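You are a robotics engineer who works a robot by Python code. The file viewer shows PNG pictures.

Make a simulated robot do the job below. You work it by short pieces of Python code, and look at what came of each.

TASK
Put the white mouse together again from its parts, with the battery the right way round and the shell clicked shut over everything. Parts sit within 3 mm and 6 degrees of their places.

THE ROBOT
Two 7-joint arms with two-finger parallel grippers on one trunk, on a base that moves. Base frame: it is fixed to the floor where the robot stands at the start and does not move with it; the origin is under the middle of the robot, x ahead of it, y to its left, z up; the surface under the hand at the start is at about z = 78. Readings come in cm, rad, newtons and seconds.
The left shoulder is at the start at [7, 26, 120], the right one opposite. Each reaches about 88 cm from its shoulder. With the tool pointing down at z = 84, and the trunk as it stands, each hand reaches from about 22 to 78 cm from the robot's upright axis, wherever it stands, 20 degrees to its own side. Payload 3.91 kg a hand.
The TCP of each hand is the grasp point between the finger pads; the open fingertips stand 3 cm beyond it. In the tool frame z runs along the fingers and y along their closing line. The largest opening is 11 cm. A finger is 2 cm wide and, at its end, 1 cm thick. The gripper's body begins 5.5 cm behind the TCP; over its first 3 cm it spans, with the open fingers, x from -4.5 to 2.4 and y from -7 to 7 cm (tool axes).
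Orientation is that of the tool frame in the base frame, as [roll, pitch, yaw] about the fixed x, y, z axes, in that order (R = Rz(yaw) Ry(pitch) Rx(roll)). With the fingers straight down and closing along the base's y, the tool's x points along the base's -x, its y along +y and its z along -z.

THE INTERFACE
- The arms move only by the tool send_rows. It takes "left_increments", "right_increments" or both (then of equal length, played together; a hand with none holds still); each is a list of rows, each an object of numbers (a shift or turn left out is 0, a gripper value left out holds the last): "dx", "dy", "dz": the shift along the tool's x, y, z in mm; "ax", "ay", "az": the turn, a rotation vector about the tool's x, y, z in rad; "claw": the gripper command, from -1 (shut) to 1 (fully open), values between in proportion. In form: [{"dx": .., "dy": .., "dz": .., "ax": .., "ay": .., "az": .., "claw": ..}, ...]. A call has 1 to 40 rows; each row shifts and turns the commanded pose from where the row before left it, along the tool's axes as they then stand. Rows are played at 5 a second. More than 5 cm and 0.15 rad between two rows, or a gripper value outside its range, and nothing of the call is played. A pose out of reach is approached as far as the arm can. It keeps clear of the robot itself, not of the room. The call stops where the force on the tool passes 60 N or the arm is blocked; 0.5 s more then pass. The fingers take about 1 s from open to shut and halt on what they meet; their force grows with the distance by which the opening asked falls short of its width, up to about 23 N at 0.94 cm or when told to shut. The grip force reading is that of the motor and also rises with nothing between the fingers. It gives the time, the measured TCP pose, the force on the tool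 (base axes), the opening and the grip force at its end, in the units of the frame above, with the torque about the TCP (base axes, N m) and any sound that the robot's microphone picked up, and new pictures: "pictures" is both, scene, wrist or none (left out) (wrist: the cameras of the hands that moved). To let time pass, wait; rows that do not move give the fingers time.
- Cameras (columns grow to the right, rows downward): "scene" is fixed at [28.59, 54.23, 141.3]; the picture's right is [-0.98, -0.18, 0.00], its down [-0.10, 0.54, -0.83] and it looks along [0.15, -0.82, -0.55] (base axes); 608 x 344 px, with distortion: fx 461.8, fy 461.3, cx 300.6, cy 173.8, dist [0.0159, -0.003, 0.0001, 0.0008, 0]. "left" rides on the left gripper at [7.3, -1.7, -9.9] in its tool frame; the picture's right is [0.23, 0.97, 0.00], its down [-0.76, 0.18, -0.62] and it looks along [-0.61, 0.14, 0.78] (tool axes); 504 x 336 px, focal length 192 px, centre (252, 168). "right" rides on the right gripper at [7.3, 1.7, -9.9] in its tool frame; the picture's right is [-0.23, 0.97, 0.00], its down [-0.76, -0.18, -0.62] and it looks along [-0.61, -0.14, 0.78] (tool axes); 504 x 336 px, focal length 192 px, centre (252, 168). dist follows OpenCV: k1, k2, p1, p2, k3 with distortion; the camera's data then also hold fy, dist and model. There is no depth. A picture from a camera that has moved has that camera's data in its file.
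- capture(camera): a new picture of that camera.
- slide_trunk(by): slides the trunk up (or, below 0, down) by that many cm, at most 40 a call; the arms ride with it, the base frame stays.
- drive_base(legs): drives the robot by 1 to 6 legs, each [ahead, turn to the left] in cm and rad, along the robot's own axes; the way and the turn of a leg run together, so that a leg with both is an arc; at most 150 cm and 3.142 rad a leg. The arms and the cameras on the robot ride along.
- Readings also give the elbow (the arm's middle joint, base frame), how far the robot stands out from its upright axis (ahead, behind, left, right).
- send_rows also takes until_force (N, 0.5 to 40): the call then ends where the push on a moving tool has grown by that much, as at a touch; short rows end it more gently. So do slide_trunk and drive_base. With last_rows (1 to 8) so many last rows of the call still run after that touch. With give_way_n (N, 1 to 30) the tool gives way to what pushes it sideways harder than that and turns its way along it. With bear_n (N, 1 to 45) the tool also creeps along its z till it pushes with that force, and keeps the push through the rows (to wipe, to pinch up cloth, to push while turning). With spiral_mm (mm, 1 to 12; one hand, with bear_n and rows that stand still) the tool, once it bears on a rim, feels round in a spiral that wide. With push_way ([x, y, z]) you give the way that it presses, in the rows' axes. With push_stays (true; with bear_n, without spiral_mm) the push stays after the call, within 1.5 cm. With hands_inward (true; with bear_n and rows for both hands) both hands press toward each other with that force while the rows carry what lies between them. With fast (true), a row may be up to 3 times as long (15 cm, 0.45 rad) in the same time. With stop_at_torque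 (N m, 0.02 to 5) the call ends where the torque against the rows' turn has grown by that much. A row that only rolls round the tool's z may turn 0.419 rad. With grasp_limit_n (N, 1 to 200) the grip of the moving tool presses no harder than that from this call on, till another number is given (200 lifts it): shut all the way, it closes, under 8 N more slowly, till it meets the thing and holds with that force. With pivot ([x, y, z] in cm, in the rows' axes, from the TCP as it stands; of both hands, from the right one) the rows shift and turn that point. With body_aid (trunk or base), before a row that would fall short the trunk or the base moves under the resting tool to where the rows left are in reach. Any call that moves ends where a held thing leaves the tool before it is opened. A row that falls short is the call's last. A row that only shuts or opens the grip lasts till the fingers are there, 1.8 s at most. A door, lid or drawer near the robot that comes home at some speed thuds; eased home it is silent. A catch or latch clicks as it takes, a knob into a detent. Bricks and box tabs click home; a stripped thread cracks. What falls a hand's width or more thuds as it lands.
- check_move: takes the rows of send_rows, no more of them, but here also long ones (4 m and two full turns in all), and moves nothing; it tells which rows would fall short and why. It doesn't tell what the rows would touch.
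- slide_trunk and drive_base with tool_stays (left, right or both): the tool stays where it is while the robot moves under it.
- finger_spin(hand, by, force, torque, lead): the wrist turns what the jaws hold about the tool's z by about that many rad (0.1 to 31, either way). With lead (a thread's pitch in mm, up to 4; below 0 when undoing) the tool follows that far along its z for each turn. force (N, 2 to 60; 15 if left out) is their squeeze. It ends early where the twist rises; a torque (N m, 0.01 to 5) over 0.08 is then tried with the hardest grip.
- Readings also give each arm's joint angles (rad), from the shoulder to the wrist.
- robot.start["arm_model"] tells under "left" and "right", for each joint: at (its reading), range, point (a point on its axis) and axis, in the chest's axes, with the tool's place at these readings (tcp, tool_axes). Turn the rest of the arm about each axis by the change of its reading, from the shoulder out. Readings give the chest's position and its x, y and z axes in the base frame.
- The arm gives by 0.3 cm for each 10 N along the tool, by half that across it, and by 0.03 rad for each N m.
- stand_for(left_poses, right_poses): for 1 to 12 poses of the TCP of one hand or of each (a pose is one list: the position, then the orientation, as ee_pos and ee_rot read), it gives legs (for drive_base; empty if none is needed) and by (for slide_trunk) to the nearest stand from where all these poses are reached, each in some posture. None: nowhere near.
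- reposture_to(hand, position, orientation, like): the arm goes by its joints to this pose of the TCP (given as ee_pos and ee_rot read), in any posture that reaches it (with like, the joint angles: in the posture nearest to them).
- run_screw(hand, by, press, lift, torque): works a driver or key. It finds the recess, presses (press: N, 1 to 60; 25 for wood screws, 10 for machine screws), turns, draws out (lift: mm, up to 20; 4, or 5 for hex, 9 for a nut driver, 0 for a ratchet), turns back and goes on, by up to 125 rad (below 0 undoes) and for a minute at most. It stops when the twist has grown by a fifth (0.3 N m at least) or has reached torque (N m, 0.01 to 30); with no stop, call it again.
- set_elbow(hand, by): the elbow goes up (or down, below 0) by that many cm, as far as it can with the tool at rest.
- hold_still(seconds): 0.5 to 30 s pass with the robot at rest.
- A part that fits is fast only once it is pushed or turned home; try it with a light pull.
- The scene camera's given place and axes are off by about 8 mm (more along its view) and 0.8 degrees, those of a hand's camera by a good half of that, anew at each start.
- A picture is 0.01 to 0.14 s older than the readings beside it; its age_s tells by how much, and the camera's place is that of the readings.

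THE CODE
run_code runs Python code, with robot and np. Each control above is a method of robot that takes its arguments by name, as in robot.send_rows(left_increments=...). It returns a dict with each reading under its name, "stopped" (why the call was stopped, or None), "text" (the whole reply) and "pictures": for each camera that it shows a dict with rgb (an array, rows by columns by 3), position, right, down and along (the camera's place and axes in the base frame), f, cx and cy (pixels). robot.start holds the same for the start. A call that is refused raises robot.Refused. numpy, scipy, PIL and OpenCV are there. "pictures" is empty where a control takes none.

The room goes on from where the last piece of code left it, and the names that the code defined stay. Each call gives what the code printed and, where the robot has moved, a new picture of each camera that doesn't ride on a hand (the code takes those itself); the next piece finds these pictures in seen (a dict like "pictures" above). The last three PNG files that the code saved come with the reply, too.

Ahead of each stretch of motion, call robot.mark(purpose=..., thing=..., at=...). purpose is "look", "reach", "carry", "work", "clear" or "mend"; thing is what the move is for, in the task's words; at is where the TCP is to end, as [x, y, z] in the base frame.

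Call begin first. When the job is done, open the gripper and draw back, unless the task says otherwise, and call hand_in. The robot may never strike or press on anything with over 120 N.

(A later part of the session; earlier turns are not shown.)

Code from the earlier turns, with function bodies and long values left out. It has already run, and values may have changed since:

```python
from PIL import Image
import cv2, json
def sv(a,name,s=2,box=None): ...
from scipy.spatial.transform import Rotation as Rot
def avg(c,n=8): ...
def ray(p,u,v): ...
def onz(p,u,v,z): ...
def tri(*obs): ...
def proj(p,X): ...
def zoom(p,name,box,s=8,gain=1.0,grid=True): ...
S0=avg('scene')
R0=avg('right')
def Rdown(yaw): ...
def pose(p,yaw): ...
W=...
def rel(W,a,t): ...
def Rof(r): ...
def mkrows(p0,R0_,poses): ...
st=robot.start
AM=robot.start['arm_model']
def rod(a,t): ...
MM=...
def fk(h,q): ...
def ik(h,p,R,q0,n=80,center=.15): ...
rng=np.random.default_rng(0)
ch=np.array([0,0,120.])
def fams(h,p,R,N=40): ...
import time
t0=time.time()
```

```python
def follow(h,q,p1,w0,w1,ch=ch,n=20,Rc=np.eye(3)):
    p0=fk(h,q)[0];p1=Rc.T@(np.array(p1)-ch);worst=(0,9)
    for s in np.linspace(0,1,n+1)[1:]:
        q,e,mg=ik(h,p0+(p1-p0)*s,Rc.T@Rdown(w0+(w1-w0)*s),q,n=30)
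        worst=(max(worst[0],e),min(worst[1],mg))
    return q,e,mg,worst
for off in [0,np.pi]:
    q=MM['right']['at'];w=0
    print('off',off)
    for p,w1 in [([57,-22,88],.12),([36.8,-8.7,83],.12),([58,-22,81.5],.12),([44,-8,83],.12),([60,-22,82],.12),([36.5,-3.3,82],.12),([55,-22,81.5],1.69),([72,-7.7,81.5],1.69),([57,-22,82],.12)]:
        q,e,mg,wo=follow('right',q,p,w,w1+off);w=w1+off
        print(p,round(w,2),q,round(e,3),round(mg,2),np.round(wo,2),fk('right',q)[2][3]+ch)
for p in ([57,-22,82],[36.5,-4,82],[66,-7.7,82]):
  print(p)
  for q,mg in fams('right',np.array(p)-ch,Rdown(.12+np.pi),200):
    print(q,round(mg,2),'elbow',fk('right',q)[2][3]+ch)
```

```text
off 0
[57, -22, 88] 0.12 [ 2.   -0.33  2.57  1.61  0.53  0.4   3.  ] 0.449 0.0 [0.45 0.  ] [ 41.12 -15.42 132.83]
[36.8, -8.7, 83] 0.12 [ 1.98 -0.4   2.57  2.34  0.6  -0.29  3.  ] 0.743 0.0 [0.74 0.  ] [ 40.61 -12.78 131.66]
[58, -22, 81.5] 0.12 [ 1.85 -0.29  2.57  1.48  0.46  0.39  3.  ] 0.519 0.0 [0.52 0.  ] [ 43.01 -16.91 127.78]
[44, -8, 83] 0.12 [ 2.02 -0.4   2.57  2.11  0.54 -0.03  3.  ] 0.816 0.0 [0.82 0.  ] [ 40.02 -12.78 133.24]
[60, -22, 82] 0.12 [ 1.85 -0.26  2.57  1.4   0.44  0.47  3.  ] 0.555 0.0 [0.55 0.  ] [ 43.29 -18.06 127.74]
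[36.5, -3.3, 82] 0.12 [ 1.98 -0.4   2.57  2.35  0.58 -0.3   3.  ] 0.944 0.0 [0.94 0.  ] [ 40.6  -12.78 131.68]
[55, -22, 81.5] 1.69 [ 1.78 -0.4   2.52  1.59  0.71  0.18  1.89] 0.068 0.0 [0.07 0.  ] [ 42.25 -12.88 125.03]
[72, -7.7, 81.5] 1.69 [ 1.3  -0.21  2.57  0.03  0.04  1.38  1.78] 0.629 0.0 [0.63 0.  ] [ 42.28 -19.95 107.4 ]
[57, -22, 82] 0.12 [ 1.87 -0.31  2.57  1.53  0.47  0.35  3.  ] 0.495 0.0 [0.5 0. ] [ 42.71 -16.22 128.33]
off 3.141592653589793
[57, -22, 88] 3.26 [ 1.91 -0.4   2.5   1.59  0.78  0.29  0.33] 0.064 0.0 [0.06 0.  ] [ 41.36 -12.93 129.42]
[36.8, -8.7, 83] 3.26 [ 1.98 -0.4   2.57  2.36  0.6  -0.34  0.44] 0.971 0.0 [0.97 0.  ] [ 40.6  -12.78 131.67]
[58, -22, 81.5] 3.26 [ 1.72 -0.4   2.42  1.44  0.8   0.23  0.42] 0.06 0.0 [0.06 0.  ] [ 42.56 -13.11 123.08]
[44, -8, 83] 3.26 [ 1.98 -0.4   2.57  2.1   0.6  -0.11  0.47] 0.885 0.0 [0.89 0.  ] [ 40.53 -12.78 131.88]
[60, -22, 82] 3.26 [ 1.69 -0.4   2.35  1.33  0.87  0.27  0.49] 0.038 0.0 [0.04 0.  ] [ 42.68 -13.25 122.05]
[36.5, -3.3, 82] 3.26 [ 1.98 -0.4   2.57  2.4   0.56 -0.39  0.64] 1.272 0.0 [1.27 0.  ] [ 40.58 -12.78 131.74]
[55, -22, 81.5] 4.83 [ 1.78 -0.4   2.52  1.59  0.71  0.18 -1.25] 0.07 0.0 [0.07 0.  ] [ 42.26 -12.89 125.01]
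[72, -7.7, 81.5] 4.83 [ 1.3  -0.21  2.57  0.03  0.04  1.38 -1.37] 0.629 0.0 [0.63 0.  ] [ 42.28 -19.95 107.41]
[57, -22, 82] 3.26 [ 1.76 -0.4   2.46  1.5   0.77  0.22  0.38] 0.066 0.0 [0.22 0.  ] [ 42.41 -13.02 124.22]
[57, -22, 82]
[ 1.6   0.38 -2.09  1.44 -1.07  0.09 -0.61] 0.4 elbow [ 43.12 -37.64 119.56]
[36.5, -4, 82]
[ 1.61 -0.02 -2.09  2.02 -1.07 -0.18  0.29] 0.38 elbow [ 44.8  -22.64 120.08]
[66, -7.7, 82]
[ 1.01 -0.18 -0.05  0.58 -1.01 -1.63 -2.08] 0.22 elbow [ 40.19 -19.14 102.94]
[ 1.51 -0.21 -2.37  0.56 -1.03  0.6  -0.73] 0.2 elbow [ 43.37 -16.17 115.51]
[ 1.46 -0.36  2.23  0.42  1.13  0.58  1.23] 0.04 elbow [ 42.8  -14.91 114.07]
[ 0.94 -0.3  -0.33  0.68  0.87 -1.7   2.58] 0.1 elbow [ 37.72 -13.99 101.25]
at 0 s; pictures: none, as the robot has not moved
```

```python
SEQ=[([36.8,-8.7,83],.12),([58,-22,81.5],.12),([44,-8,83],.12),([60,-22,82],.12),([36.5,-3.3,82],.12),([55,-22,81.5],1.69),([72,-7.7,81.5],1.69),([57,-22,82],.12)]
def evalst(h,x,y,t,dz,off,verbose=False):
    q=MM[h]['at'];w=t;c=np.array([x,y,120+dz]);Rc=Rot.from_euler('z',t).as_matrix();res=[]
    for p,w1 in SEQ:
        q,e,mg,wo=follow(h,q,p,w,w1+off,ch=c,Rc=Rc,n=6);w=w1+off
        res.append((wo[0],mg))
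        if verbose: print(p,round(w,2),q,round(e,3),round(mg,2),Rc@fk(h,q)[2][3]+c)
    res=np.array(res);print(h,x,y,t,dz,round(off,2),'err',res[:,0].max().round(3),'mg',res[:,1])
for t in [.5,.7,.9]:
  for dz in [0,10]:
    for off in [0,np.pi]: evalst('right',0,0,t,dz,off)
for x,t in [(7.5,-.52),(7.5,-.65),(0,-.7),(12,-.5)]:
  for dz in [0]:
    for off in [0,np.pi]: evalst('left',x,0,t,dz,off)
```

```text
right 0 0 0.5 0 0 err 0.418 mg [0.   0.   0.   0.   0.   0.36 0.34 0.  ]
right 0 0 0.5 0 3.14 err 0.393 mg [0.   0.37 0.   0.38 0.   0.36 0.33 0.37]
right 0 0 0.5 10 0 err 0.787 mg [0.   0.   0.   0.   0.   0.36 0.37 0.  ]
right 0 0 0.5 10 3.14 err 0.445 mg [0.   0.38 0.   0.4  0.   0.36 0.39 0.37]
right 0 0 0.7 0 0 err 0.317 mg [0.   0.01 0.   0.   0.   0.37 0.4  0.03]
right 0 0 0.7 0 3.14 err 0.285 mg [0.   0.39 0.03 0.4  0.   0.37 0.41 0.39]
right 0 0 0.7 10 0 err 0.712 mg [0.   0.   0.   0.   0.   0.33 0.41 0.  ]
right 0 0 0.7 10 3.14 err 0.092 mg [0.1  0.35 0.16 0.37 0.   0.33 0.44 0.35]
right 0 0 0.9 0 0 err 0.501 mg [0.   0.2  0.   0.19 0.   0.34 0.41 0.22]
right 0 0 0.9 0 3.14 err 0.501 mg [0.   0.39 0.   0.41 0.   0.34 0.42 0.39]
right 0 0 0.9 10 0 err 0.411 mg [0.04 0.02 0.   0.02 0.   0.24 0.4  0.03]
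right 0 0 0.9 10 3.14 err 0.138 mg [0.02 0.27 0.18 0.29 0.13 0.24 0.42 0.27]
left 7.5 0 -0.52 0 0 err 0.0 mg [0.23 0.33 0.32 0.29 0.09 0.4  0.39 0.36]
left 7.5 0 -0.52 0 3.14 err 0.0 mg [0.23 0.39 0.32 0.39 0.09 0.39 0.39 0.39]
left 7.5 0 -0.65 0 0 err 0.017 mg [0.12 0.4  0.2  0.36 0.   0.41 0.39 0.42]
left 7.5 0 -0.65 0 3.14 err 0.017 mg [0.12 0.41 0.2  0.4  0.   0.4  0.39 0.41]
left 0 0 -0.7 0 0 err 0.0 mg [0.18 0.24 0.31 0.2  0.06 0.4  0.38 0.26]
left 0 0 -0.7 0 3.14 err 0.0 mg [0.18 0.4  0.31 0.39 0.06 0.4  0.38 0.4 ]
left 12 0 -0.5 0 0 err 0.0 mg [0.2  0.37 0.26 0.38 0.06 0.36 0.4  0.36]
left 12 0 -0.5 0 3.14 err 0.0 mg [0.2  0.39 0.26 0.39 0.06 0.36 0.4  0.38]
at 0 s; pictures: none, as the robot has not moved
```

```python
Rc=Rot.from_euler('z',-.5).as_matrix();c=np.array([7,0,0])
for p in [(32,-25,103),(30,-24,100),(30,-22,110),(28,-22,115),(25,-22,120),(28,-24,92),(25,-24,90),(22,-22,125),(30,-20,110)]:
  for w in [1.0,2.0]:
    q,e,mg,wo=follow('right',MM['right']['at'],p,0,w,n=8)
    rows=mkrows(st['right_ee_pos'],Rof(st['right_ee_rot']),[(p,Rdown(w))])
    print(p,w,q,round(e,2),'world',Rc@p+c,robot.check_move(right_increments=rows)['text'][:150])
for x,t in [(-8,.6),(-10,.65),(-12,.6),(-8,.75)]:
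  for dz in [0,6]:
    evalst('right',x,0,t,dz,np.pi)
```

```text
(32, -25, 103) 1.0 [ 2.58 -0.4   2.57  2.51  0.65  0.14  1.98] 0.22 world [ 23.1  -37.28 103.  ] right hand would fall short: row 1 (row 1: the arm would meet the robot's body; short by 11.1 cm and 0.908 rad; the last pose is in reach with the tru
(32, -25, 103) 2.0 [ 2.58 -0.4   2.57  2.51  0.65  0.14  0.98] 0.22 world [ 23.1  -37.28 103.  ] right hand would fall short: row 1 (row 1: the arm would meet the robot's body; short by 10.7 cm and 1.728 rad; the last pose is in reach with the tru
(30, -24, 100) 1.0 [ 2.5  -0.4   2.57  2.51  0.66 -0.01  1.95] 0.36 world [ 21.82 -35.44 100.  ] right hand would fall short: row 1 (row 1: the arm would meet the robot's body; short by 13.3 cm and 0.908 rad; the last pose is in reach with the tru
(30, -24, 100) 2.0 [ 2.5  -0.4   2.57  2.51  0.66 -0.01  0.95] 0.36 world [ 21.82 -35.44 100.  ] right hand would fall short: row 1 (row 1: the arm would meet the robot's body; short by 12.9 cm and 1.745 rad; the last pose is in reach with the tru
(30, -22, 110) 1.0 [ 2.91 -0.4   2.57  2.51  0.66  0.44  2.06] 0.31 world [ 22.78 -33.69 110.  ] right hand would fall short: row 1 (row 1: the arm would meet the robot's body; short by 16.3 cm and 0.942 rad; the last pose is in reach with the tru
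(30, -22, 110) 2.0 [ 2.91 -0.4   2.57  2.51  0.66  0.44  1.06] 0.31 world [ 22.78 -33.69 110.  ] right hand would fall short: row 1 (row 1: the arm would meet the robot's body; short by 15.8 cm and 1.815 rad; the last pose is in reach with the tru
(28, -22, 115) 1.0 [ 2.97 -0.4   2.57  2.51  0.69  0.64  2.07] 0.21 world [ 21.02 -32.73 115.  ] right hand would fall short: row 1 (row 1: the arm would meet the robot's body; short by 20.2 cm and 0.942 rad; the last pose is in reach with the tru
(28, -22, 115) 2.0 [ 2.97 -0.4   2.57  2.51  0.69  0.64  1.07] 0.21 world [ 21.02 -32.73 115.  ] right hand would fall short: row 1 (row 1: the arm would meet the robot's body; short by 19.5 cm and 1.833 rad; the last pose is in reach with the tru
(25, -22, 120) 1.0 [ 2.97 -0.4   2.57  2.51  0.73  0.87  2.07] 0.33 world [ 18.39 -31.29 120.  ] right hand would fall short: row 1 (row 1: the arm would meet the robot's body; short by 24.4 cm and 0.925 rad; the last pose is in reach with the tru
(25, -22, 120) 2.0 [ 2.97 -0.4   2.57  2.51  0.73  0.87  1.07] 0.33 world [ 18.39 -31.29 120.  ] right hand would fall short: row 1 (row 1: the arm would meet the robot's body; short by 24.3 cm and 1.85 rad; the last pose is in reach with the trun
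(28, -24, 92) 1.0 [ 2.13 -0.4   2.57  2.51  0.74 -0.37  1.91] 0.37 world [ 20.07 -34.49  92.  ] right hand would fall short: row 1 (row 1: the arm would meet the robot's body; short by 16.5 cm and 0.855 rad; the last pose is in reach with the tru
(28, -24, 92) 2.0 [ 2.13 -0.4   2.57  2.51  0.74 -0.37  0.91] 0.37 world [ 20.07 -34.49  92.  ] right hand would fall short: row 1 (row 1: the arm would meet the robot's body; short by 16.5 cm and 1.71 rad; the last pose is in reach with the trun
(25, -24, 90) 1.0 [ 2.02 -0.4   2.57  2.51  0.79 -0.53  1.82] 0.48 world [ 17.43 -33.05  90.  ] right hand would fall short: row 1 (row 1: the arm would meet the robot's body; short by 18.9 cm and 0.838 rad; the last pose is in reach with the tru
(25, -24, 90) 2.0 [ 2.02 -0.4   2.57  2.51  0.79 -0.53  0.82] 0.48 world [ 17.43 -33.05  90.  ] right hand would fall short: row 1 (row 1: the arm would meet the robot's body; short by 19.0 cm and 1.658 rad; the last pose is in reach with the tru
(22, -22, 125) 1.0 [ 2.97 -0.4   2.1   2.51  1.06  1.18  2.01] 0.48 world [ 15.76 -29.85 125.  ] right hand would fall short: row 1 (row 1: the arm would meet the robot's body; short by 29.3 cm and 0.925 rad; another posture of the arm reaches the
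(22, -22, 125) 2.0 [ 2.97 -0.4   2.1   2.51  1.05  1.18  1.01] 0.48 world [ 15.76 -29.85 125.  ] right hand would fall short: row 1 (row 1: the arm would meet the robot's body; short by 29.5 cm and 1.85 rad; another posture of the arm reaches the 
(30, -20, 110) 1.0 [ 2.93 -0.4   2.57  2.51  0.7   0.44  2.12] 0.36 world [ 23.74 -31.93 110.  ] right hand would fall short: row 1 (row 1: the arm would meet the robot's body; short by 17.5 cm and 0.942 rad; the last pose is in reach with the tru
(30, -20, 110) 2.0 [ 2.93 -0.4   2.57  2.51  0.7   0.44  1.12] 0.36 world [ 23.74 -31.93 110.  ] right hand would fall short: row 1 (row 1: the arm would meet the robot's body; short by 17.2 cm and 1.85 rad; the last pose is in reach with the trun
right -8 0 0.6 0 3.14 err 0.011 mg [0.11 0.41 0.15 0.42 0.   0.4  0.35 0.41]
right -8 0 0.6 6 3.14 err 0.013 mg [0.09 0.41 0.14 0.42 0.   0.4  0.14 0.41]
right -10 0 0.65 0 3.14 err 0.0 mg [0.13 0.42 0.23 0.42 0.04 0.41 0.25 0.42]
right -10 0 0.65 6 3.14 err 0.1 mg [0.17 0.41 0.22 0.42 0.03 0.4  0.   0.41]
right -12 0 0.6 0 3.14 err 0.321 mg [0.14 0.42 0.19 0.42 0.01 0.41 0.   0.42]
right -12 0 0.6 6 3.14 err 0.671 mg [0.13 0.43 0.19 0.43 0.01 0.42 0.   0.42]
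right -8 0 0.75 0 3.14 err 0.0 mg [0.01 0.41 0.23 0.42 0.08 0.41 0.4  0.42]
right -8 0 0.75 6 3.14 err 0.0 mg [0.16 0.39 0.3  0.4  0.11 0.38 0.38 0.38]
at 0 s; pictures: scene
```

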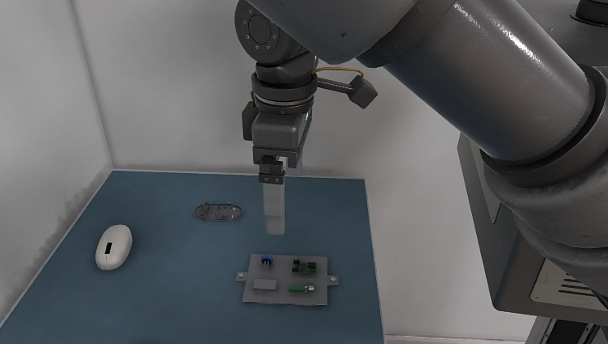

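```python
SEQ=[([56,-22,90],.12),([34,-7,92],.12),([36.3,-8.7,82],.12),([58,-22,81.5],.12),([44,-8,83],1.69),([60,-22,82],1.69),([36.3,-3.3,90],.12),([36.3,-3.3,82],.12),([55,-22,81.5],1.69),([72,-7.7,90],1.69),([72,-7.7,81.5],1.69),([57,-22,82],.12)]
for a,t in [(-10,.8),(-12,.8),(-12,.9),(-14,.9),(-14,1.0),(-15,.8),(-12,.7)]:
  for dz in [0,6]:
    print(a,end=' ');evalst('right',round(a*np.sin(t)/t,1),round(a*(1-np.cos(t))/t,1),t,dz,np.pi)
```

```text
-10 right -9.0 -3.8 0.8 0 3.14 err 0.3 mg [0.49 0.   0.05 0.41 0.26 0.42 0.   0.1  0.41 0.39 0.39 0.42]
-10 right -9.0 -3.8 0.8 6 3.14 err 0.126 mg [0.43 0.   0.21 0.39 0.3  0.4  0.08 0.08 0.38 0.39 0.38 0.39]
-12 right -10.8 -4.5 0.8 0 3.14 err 0.186 mg [0.49 0.   0.11 0.42 0.32 0.42 0.04 0.11 0.41 0.35 0.34 0.42]
-12 right -10.8 -4.5 0.8 6 3.14 err 0.025 mg [0.43 0.   0.23 0.4  0.3  0.4  0.11 0.09 0.39 0.35 0.14 0.39]
-12 right -10.4 -5.0 0.9 0 3.14 err 0.319 mg [0.53 0.   0.05 0.42 0.26 0.42 0.   0.11 0.41 0.39 0.38 0.42]
-12 right -10.4 -5.0 0.9 6 3.14 err 0.143 mg [0.44 0.   0.2  0.37 0.32 0.38 0.07 0.19 0.36 0.38 0.37 0.37]
-14 right -12.2 -5.9 0.9 0 3.14 err 0.2 mg [0.52 0.   0.11 0.42 0.33 0.42 0.03 0.17 0.41 0.36 0.33 0.42]
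-14 right -12.2 -5.9 0.9 6 3.14 err 0.039 mg [0.44 0.   0.26 0.38 0.33 0.39 0.13 0.19 0.37 0.34 0.1  0.38]
-14 right -11.8 -6.4 1.0 0 3.14 err 0.318 mg [0.58 0.   0.05 0.42 0.27 0.42 0.   0.11 0.42 0.4  0.37 0.42]
-14 right -11.8 -6.4 1.0 6 3.14 err 0.143 mg [0.46 0.   0.21 0.35 0.32 0.36 0.06 0.25 0.34 0.37 0.33 0.35]
-15 right -13.5 -5.7 0.8 0 3.14 err 0.065 mg [0.48 0.   0.2  0.42 0.32 0.42 0.12 0.12 0.42 0.2  0.   0.42]
-15 right -13.5 -5.7 0.8 6 3.14 err 0.48 mg [0.43 0.08 0.23 0.41 0.31 0.41 0.12 0.1  0.4  0.06 0.   0.4 ]
-12 right -11.0 -4.0 0.7 0 3.14 err 0.053 mg [0.46 0.   0.14 0.42 0.21 0.42 0.02 0.01 0.41 0.28 0.14 0.42]
-12 right -11.0 -4.0 0.7 6 3.14 err 0.261 mg [0.42 0.06 0.12 0.41 0.2  0.42 0.02 0.01 0.4  0.22 0.   0.41]
at 0 s; pictures: none, as the robot has not moved
```

```python
robot.mark(purpose='reach',thing='mouse parts (stand from which tray, base and shell are in reach)',at=[42.3,-31.7,102.6])
r=robot.drive_base(legs=[[-14,0.9]],tool_stays='right')
print(r['text'])
```

```text
time: 8.0
left_ee_pos: [3.96, 29.17, 110.25]
left_ee_rot: [3.135, 0.002, -2.238]
left_ft_force: [-0.5, -0.2, -0.4]
left_ft_torque: [-0.01, 0.02, 0.01]
left_opening: 11.01
left_grip_force: 0.1
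left_joint angles: [2.269, 0.255, -1.798, 2.227, -1.112, 0.506, -2.7]
left_elbow: [-15.47, 42.48, 143.56]
right_ee_pos: [42.24, -31.7, 102.57]
right_ee_rot: [3.136, 0.005, -3.133]
right_ft_force: [0.5, 0.1, 0.5]
right_ft_torque: [0.03, -0.01, 0.03]
right_opening: 10.97
right_grip_force: 0.1
right_joint angles: [2.639, 0.489, 1.613, 2.337, 0.508, 0.262, 2.651]
right_elbow: [38.06, -17.1, 147.97]
trunk travel left (down, up): [-71.1, 22.9]
robot x, y, heading: [-12.66, -6.34, 0.902]
stands out: [43.6, 28.4, 39.9, 64.0]
chest position: [-12.16, -5.96, 120.11]
chest axes: [[0.6196, 0.7849, -0.0001], [-0.7849, 0.6196, 0.0004], [0.0004, -0.0002, 1.0]]
at 8 s; pictures: scene
```

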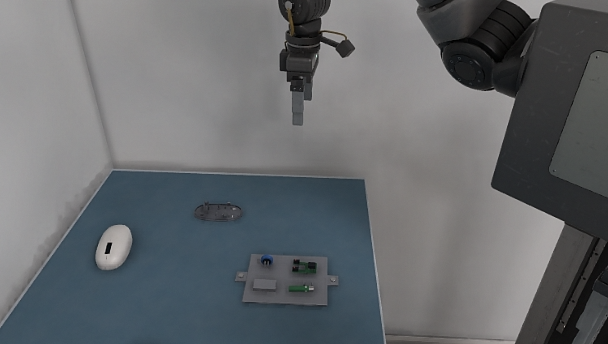

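```python
from scipy.interpolate import PchipInterpolator
cur=r
V={}
def shot(name,n=10):
    p=avg('right',n);p['tcp']=np.array(cur['right_ee_pos'],float);p['R']=Rof(cur['right_ee_rot']);p['open']=cur['right_opening'];V[name]=p;return p
R0['tcp']=np.array(st['right_ee_pos']);R0['R']=Rof(st['right_ee_rot']);R0['open']=10.97;V['start']=R0
shot('a')
YAW=[0.0]
def curyaw():
    R=Rof(cur['right_ee_rot']);w=np.arctan2(-R[1,0],-R[0,0]);return w+2*np.pi*np.round((YAW[0]-w)/2/np.pi)
def clawof(cm): return float(np.clip(cm/11*2-1,-1,1))
def plan(wps,opening=None,vmax=3.5,wmax=.14,nmin=3):
    p0=np.array(cur['right_ee_pos'],float);Rc=Rof(cur['right_ee_rot']);w0=curyaw()
    A=np.array([np.r_[p0,w0]]+[np.r_[p,w] for p,w in wps])
    cost=lambda D:np.maximum(np.linalg.norm(D[:,:3],axis=1)/vmax,np.abs(D[:,3])/wmax)
    s=np.r_[0,np.cumsum(cost(np.diff(A,axis=0))+1e-6)]
    B=PchipInterpolator(s,A)(np.linspace(0,s[-1],400));s2=np.r_[0,np.cumsum(cost(np.diff(B,axis=0))+1e-9)]
    n=nmin
    while True:
        v=np.minimum(1,np.minimum(np.arange(1,n+1),np.arange(n,0,-1))/3)
        if v.sum()>=s2[-1]: break
        n+=1
    ss=np.cumsum(v)/v.sum()*s2[-1]
    C=np.array([np.interp(ss,s2,B[:,k]) for k in range(4)]).T
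    tilt=Rot.from_matrix(Rc@Rdown(w0).T).as_rotvec()
    poses=[(c[:3],Rot.from_rotvec(tilt*(1-f)).as_matrix()@Rdown(c[3]),None if opening is None else clawof(opening)) for c,f in zip(C,ss/ss[-1])]
    return mkrows(p0,Rc,poses),A[-1,3]
def show(r):
    print('pos',r['right_ee_pos'],'rot',r['right_ee_rot'],'yaw %.3f'%curyaw(),'F',r['right_ft_force'],'T',r['right_ft_torque'],'open',r['right_opening'],r['right_grip_force'],'q',r['right_joint angles'],'stopped',r['stopped'])
    for l in r['text'].split('\n'):
        if not l.startswith(('left_','right_','chest','stands','robot x','trunk')): print('  |',l)
def send(rows,**k):
    global cur
    cur=robot.send_rows(right_increments=rows,**k);show(cur);return cur
def go(wps,opening=None,purpose=None,thing=None,check=True,vmax=3.5,nmin=3,**k):
    rows,w=plan(wps,opening,vmax=vmax,nmin=nmin)
    if check:
        t=robot.check_move(right_increments=rows)['text']
        if 'every row is in reach' not in t: raise RuntimeError(t)
    if purpose: robot.mark(purpose=purpose,thing=thing,at=[float(x) for x in wps[-1][0]])
    YAW[0]=w
    return send(rows,**k)
go([([49,-25.5,97],.7),([55,-23,89],1.9)],purpose='look',thing='mouse base')
p=shot('b');zoom(p,'r.png',(0,0,504,240),3,1.6,False)
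```

```text
pos [54.82, -23.06, 88.93] rot [3.135, 0.001, -1.241] yaw 1.901 F [-0.4, -0.2, 0.0] T [0.0, 0.0, -0.02] open 10.97 0.1 q [2.115, 0.59, 2.154, 1.913, 0.6, 0.171, 1.267] stopped None
  | time: 11.6
  | right joints allow a turn about the tool's z of: [1.92, -4.363]
at 12 s; pictures: scene, r.png
```

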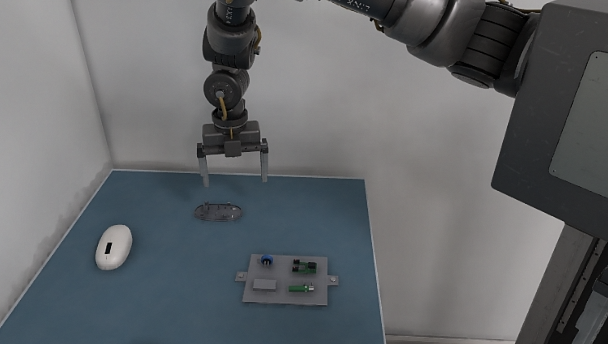

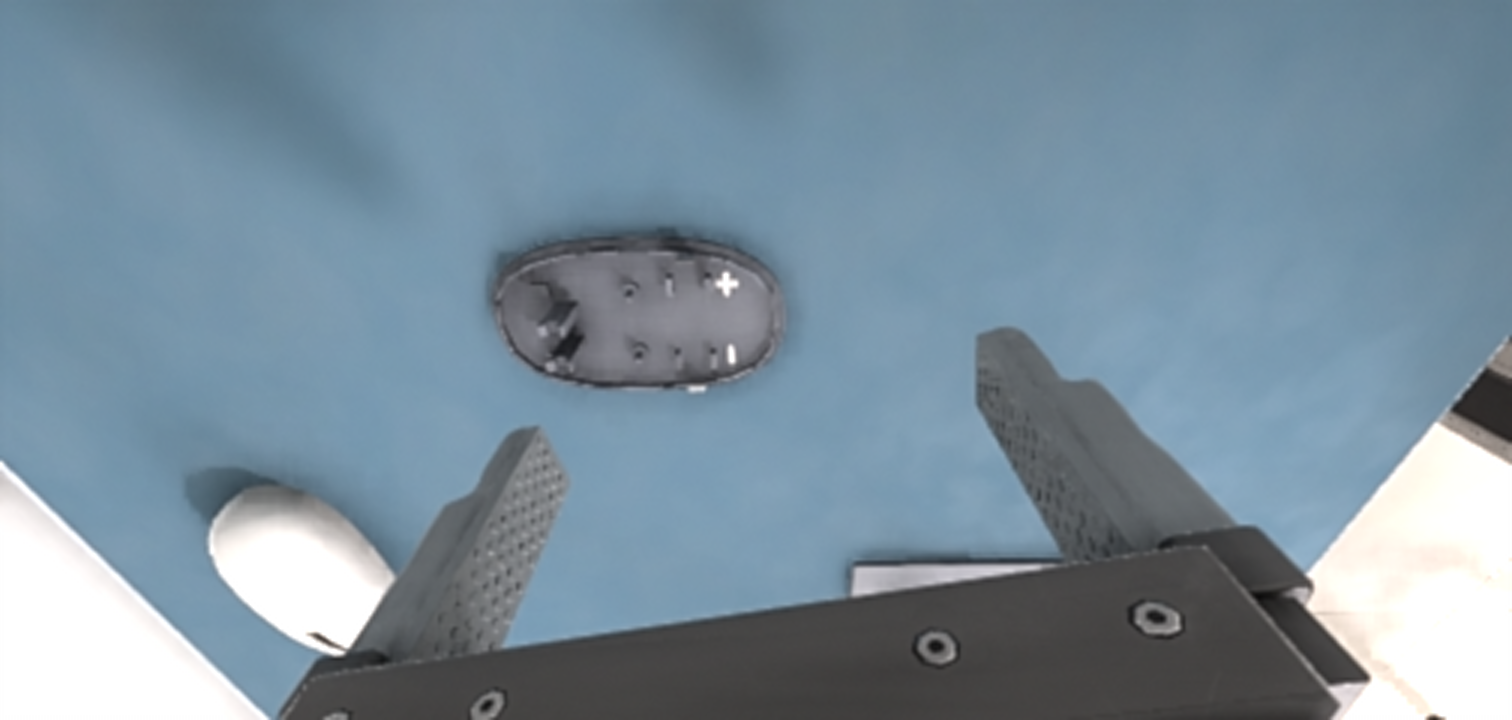

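```python
def sharp(p,sig=.9,k=.01):
    a=p['rgbf'];pad=16;a=np.pad(a,((pad,pad),(pad,pad),(0,0)),mode='reflect')
    fy=np.fft.fftfreq(a.shape[0])[:,None];fx=np.fft.rfftfreq(a.shape[1])[None]
    H=np.exp(-2*np.pi**2*sig**2*(fx**2+fy**2));G=H/(H*H+k)*(1+k)
    o=np.stack([np.fft.irfft2(np.fft.rfft2(a[...,c])*G,a.shape[:2]) for c in range(3)],-1)[pad:-pad,pad:-pad]
    q=dict(p);q['rgbf']=o;return q
p=shot('b',30)
zoom(sharp(p),'r.png',(155,68,270,140),13,2.0)
print(tri((p,242,94),(R0,305.7,134)),tri((p,243.5,117.5),(R0,319,130)))
print(p['position'],p['tcp'],p['R'].T@(p['position']-p['tcp']),p['R'].T@p['right'],p['R'].T@p['down'],p['R'].T@p['along'])
for k in V: print(V[k]['R'].T@(V[k]['position']-V[k]['tcp']))
```

```text
(array([ 55.85, -23.52,  77.08]), [0.16, 0.16]) (array([ 55.49, -20.83,  77.15]), [0.15, 0.15])
[ 55.54 -30.59  98.76] [ 54.82 -23.06  88.93] [ 7.35  1.82 -9.83] [-0.23  0.97  0.  ] [-0.76 -0.18 -0.62] [-0.61 -0.14  0.78]
[  7.58   1.9  -10.02]
[  7.57   1.88 -10.  ]
[ 7.35  1.82 -9.83]
at 12 s; pictures: r.png
```

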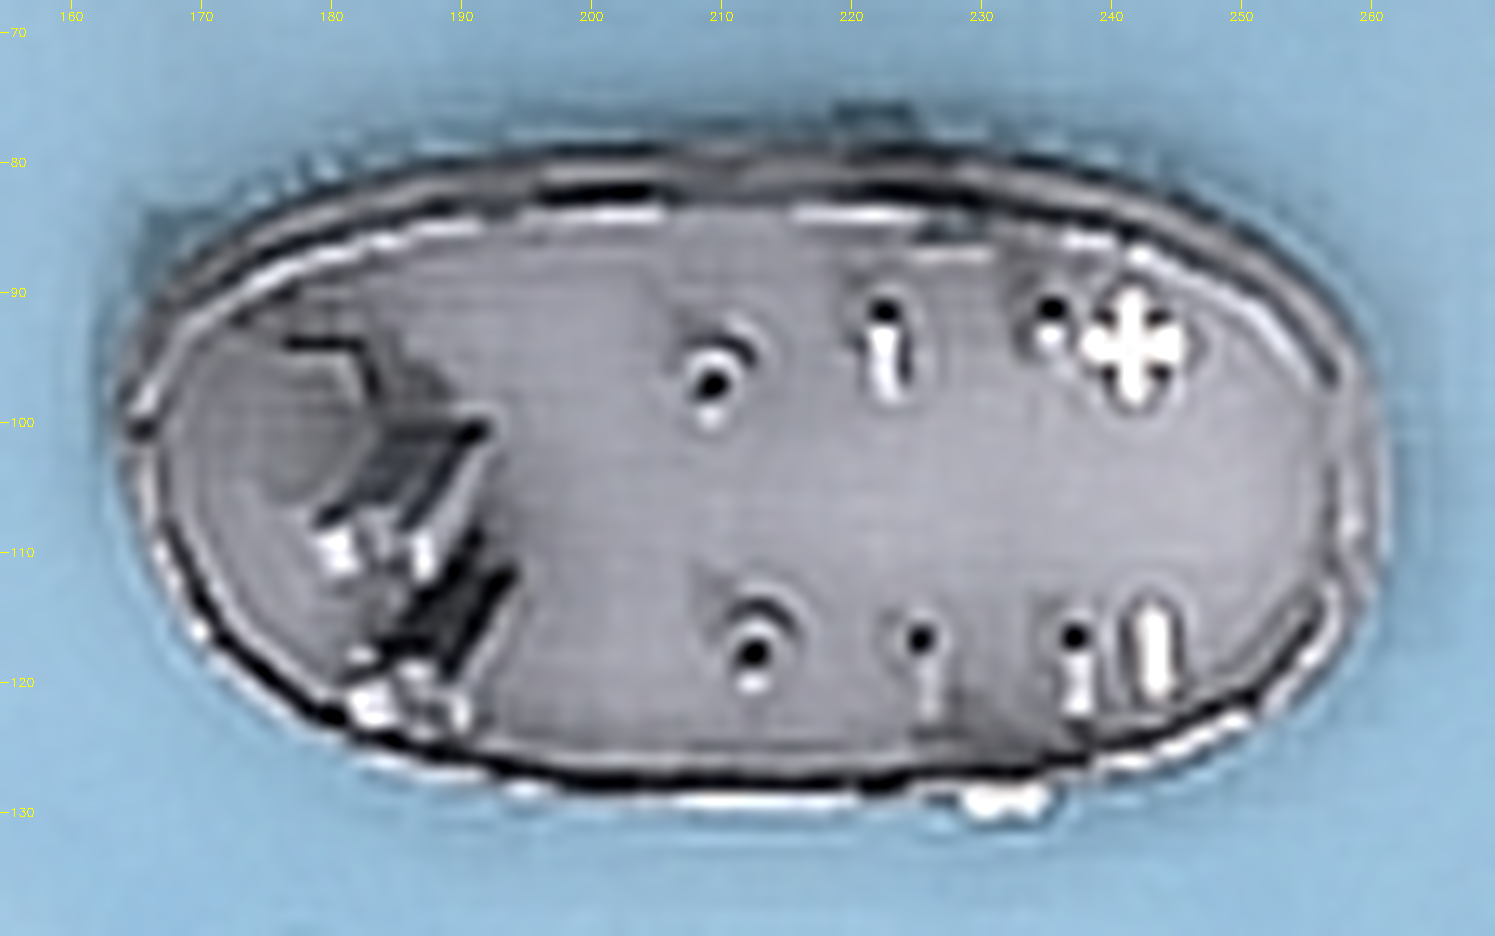

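```python
print([onz(p,*uv,78.3) for uv in [(212,104),(164,101),(261,107),(242,94),(243.3,117.5)]])
go([([55.6,-22,84.3],3.26)],purpose='look',thing='mouse base')
p=shot('c',30);zoom(p,'r0.png',(0,0,504,240),3,1.6,False)
zoom(sharp(p),'r.png',(180,0,330,165),8,1.8)
```

```text
[array([ 58.94, -22.69,  78.3 ]), array([ 64.01, -22.51,  78.3 ]), array([ 53.65, -22.9 ,  78.3 ]), array([ 55.8 , -24.07,  78.3 ]), array([ 55.47, -21.5 ,  78.3 ])]
pos [55.67, -21.96, 84.51] rot [3.141, -0.004, 0.119] yaw 3.261 F [-0.1, 0.4, -0.2] T [0.01, -0.02, 0.0] open 10.97 0.3 q [1.857, 0.541, 2.162, 1.824, 0.799, 0.066, 0.037] stopped None
  | time: 14.5
  | right joints allow a turn about the tool's z of: [3.142, -3.142]
at 15 s; pictures: scene, r0.png, r.png
```

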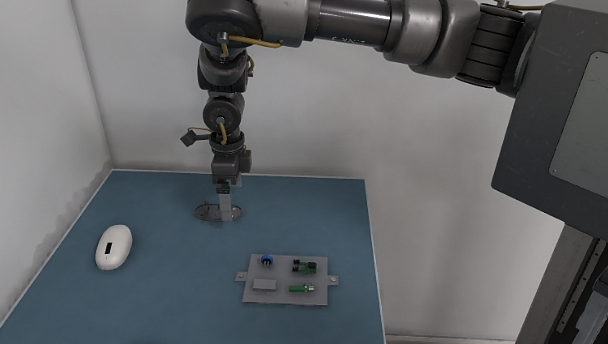

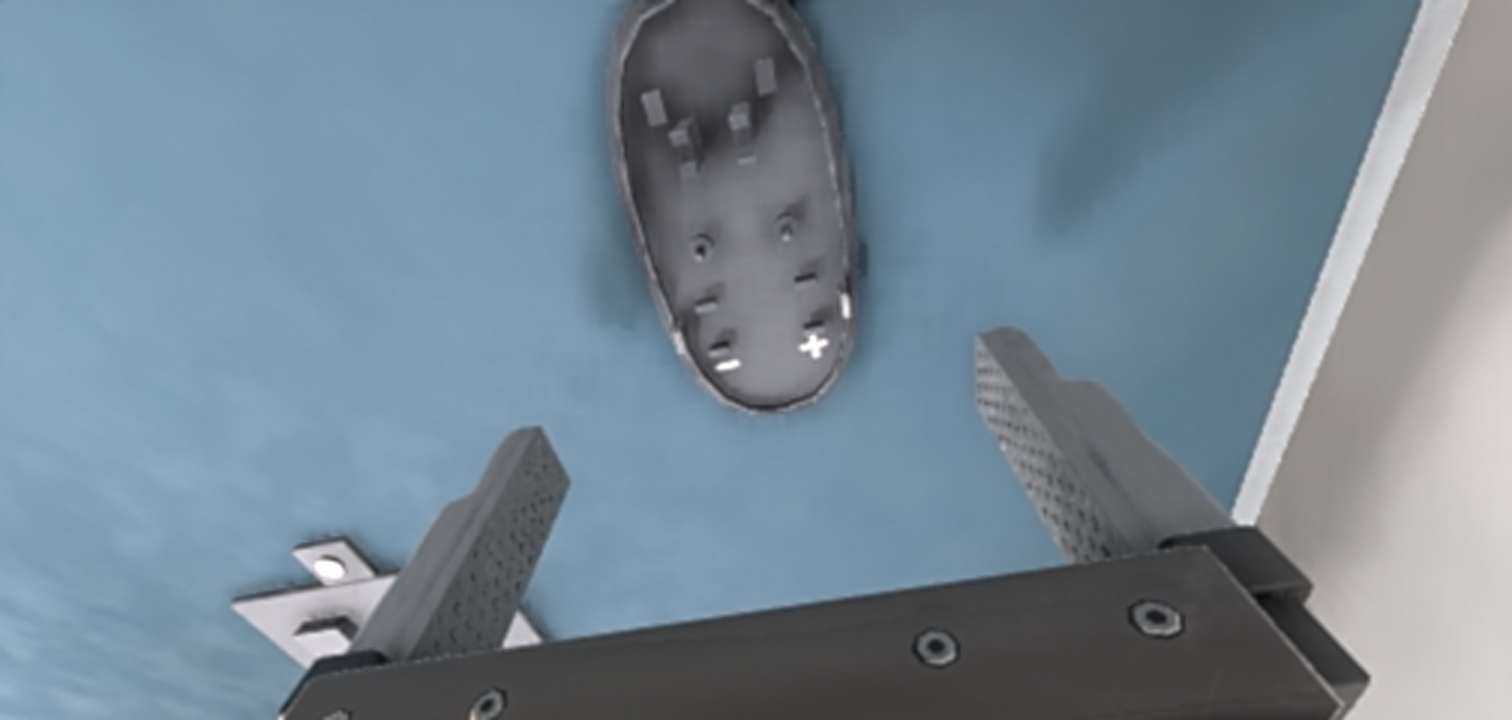

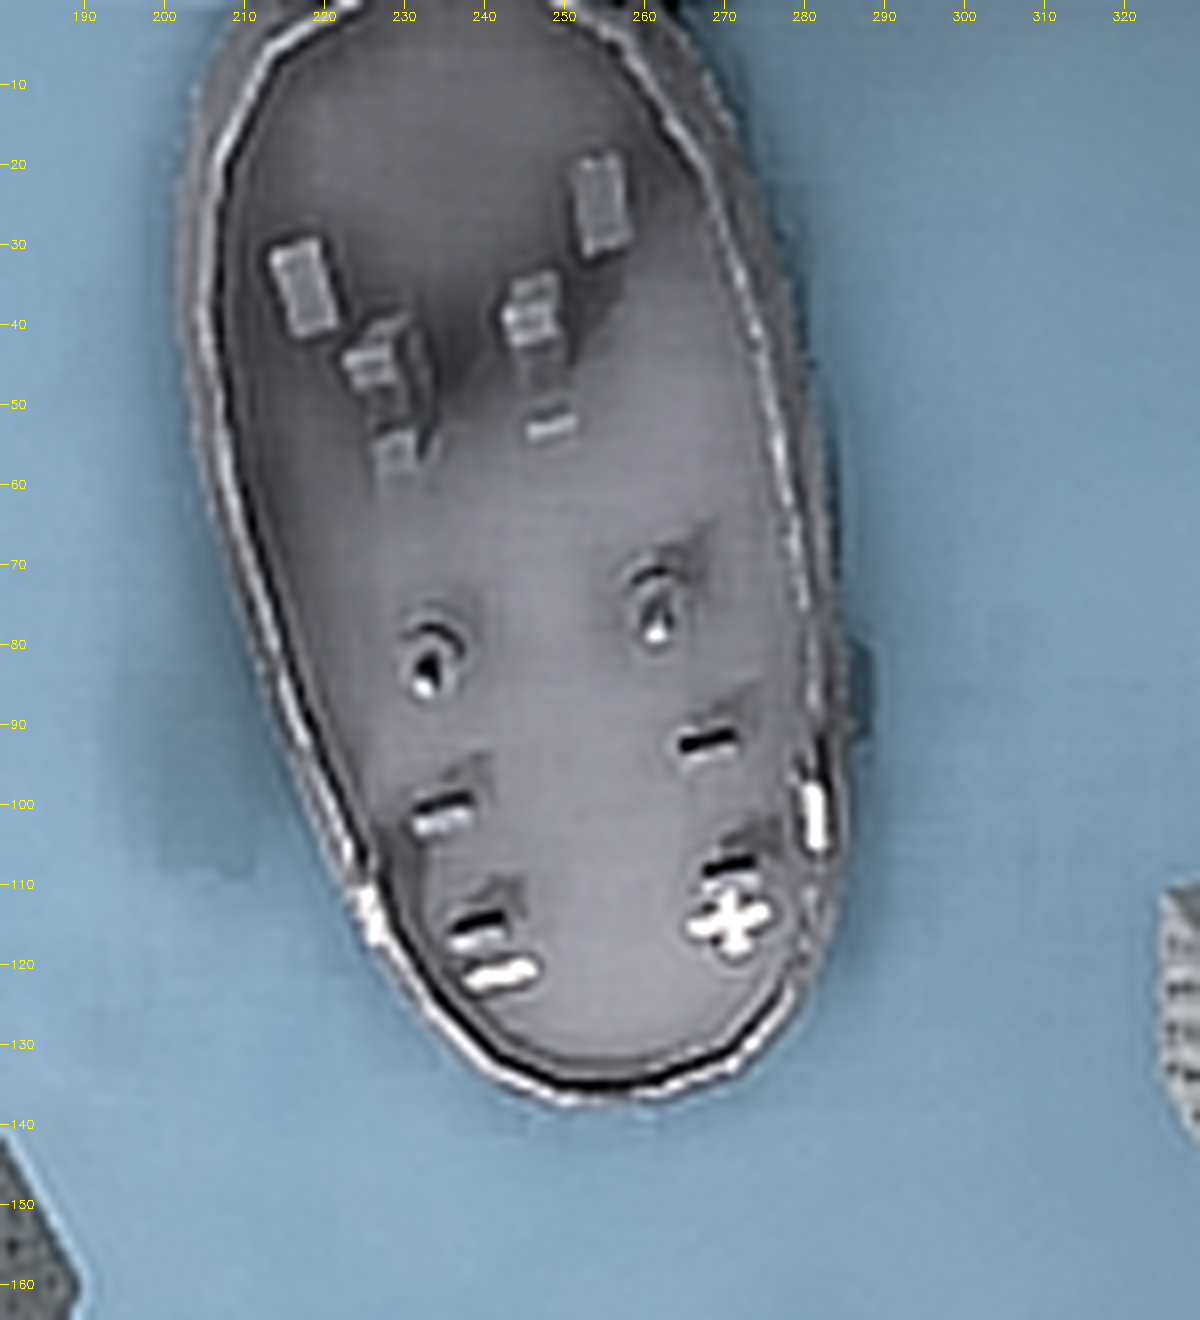

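```python
q=sharp(V['c'],.85,.008)
zoom(q,'r0.png',(205,12,275,68),18,2.4)
zoom(q,'r1.png',(215,65,290,130),17,2.0)
a=zoom(q,None,(150,132,200,192),14,2.0);b=zoom(q,None,(315,100,365,160),14,2.0)
Image.fromarray(np.hstack([a,b])).save('r2.png')
print(V['c']['position'],V['c']['R'].T@(V['c']['position']-V['c']['tcp']))
```

```text
[ 62.98 -22.69  94.37] [ 7.21  1.6  -9.83]
at 15 s; pictures: r0.png, r1.png, r2.png
```

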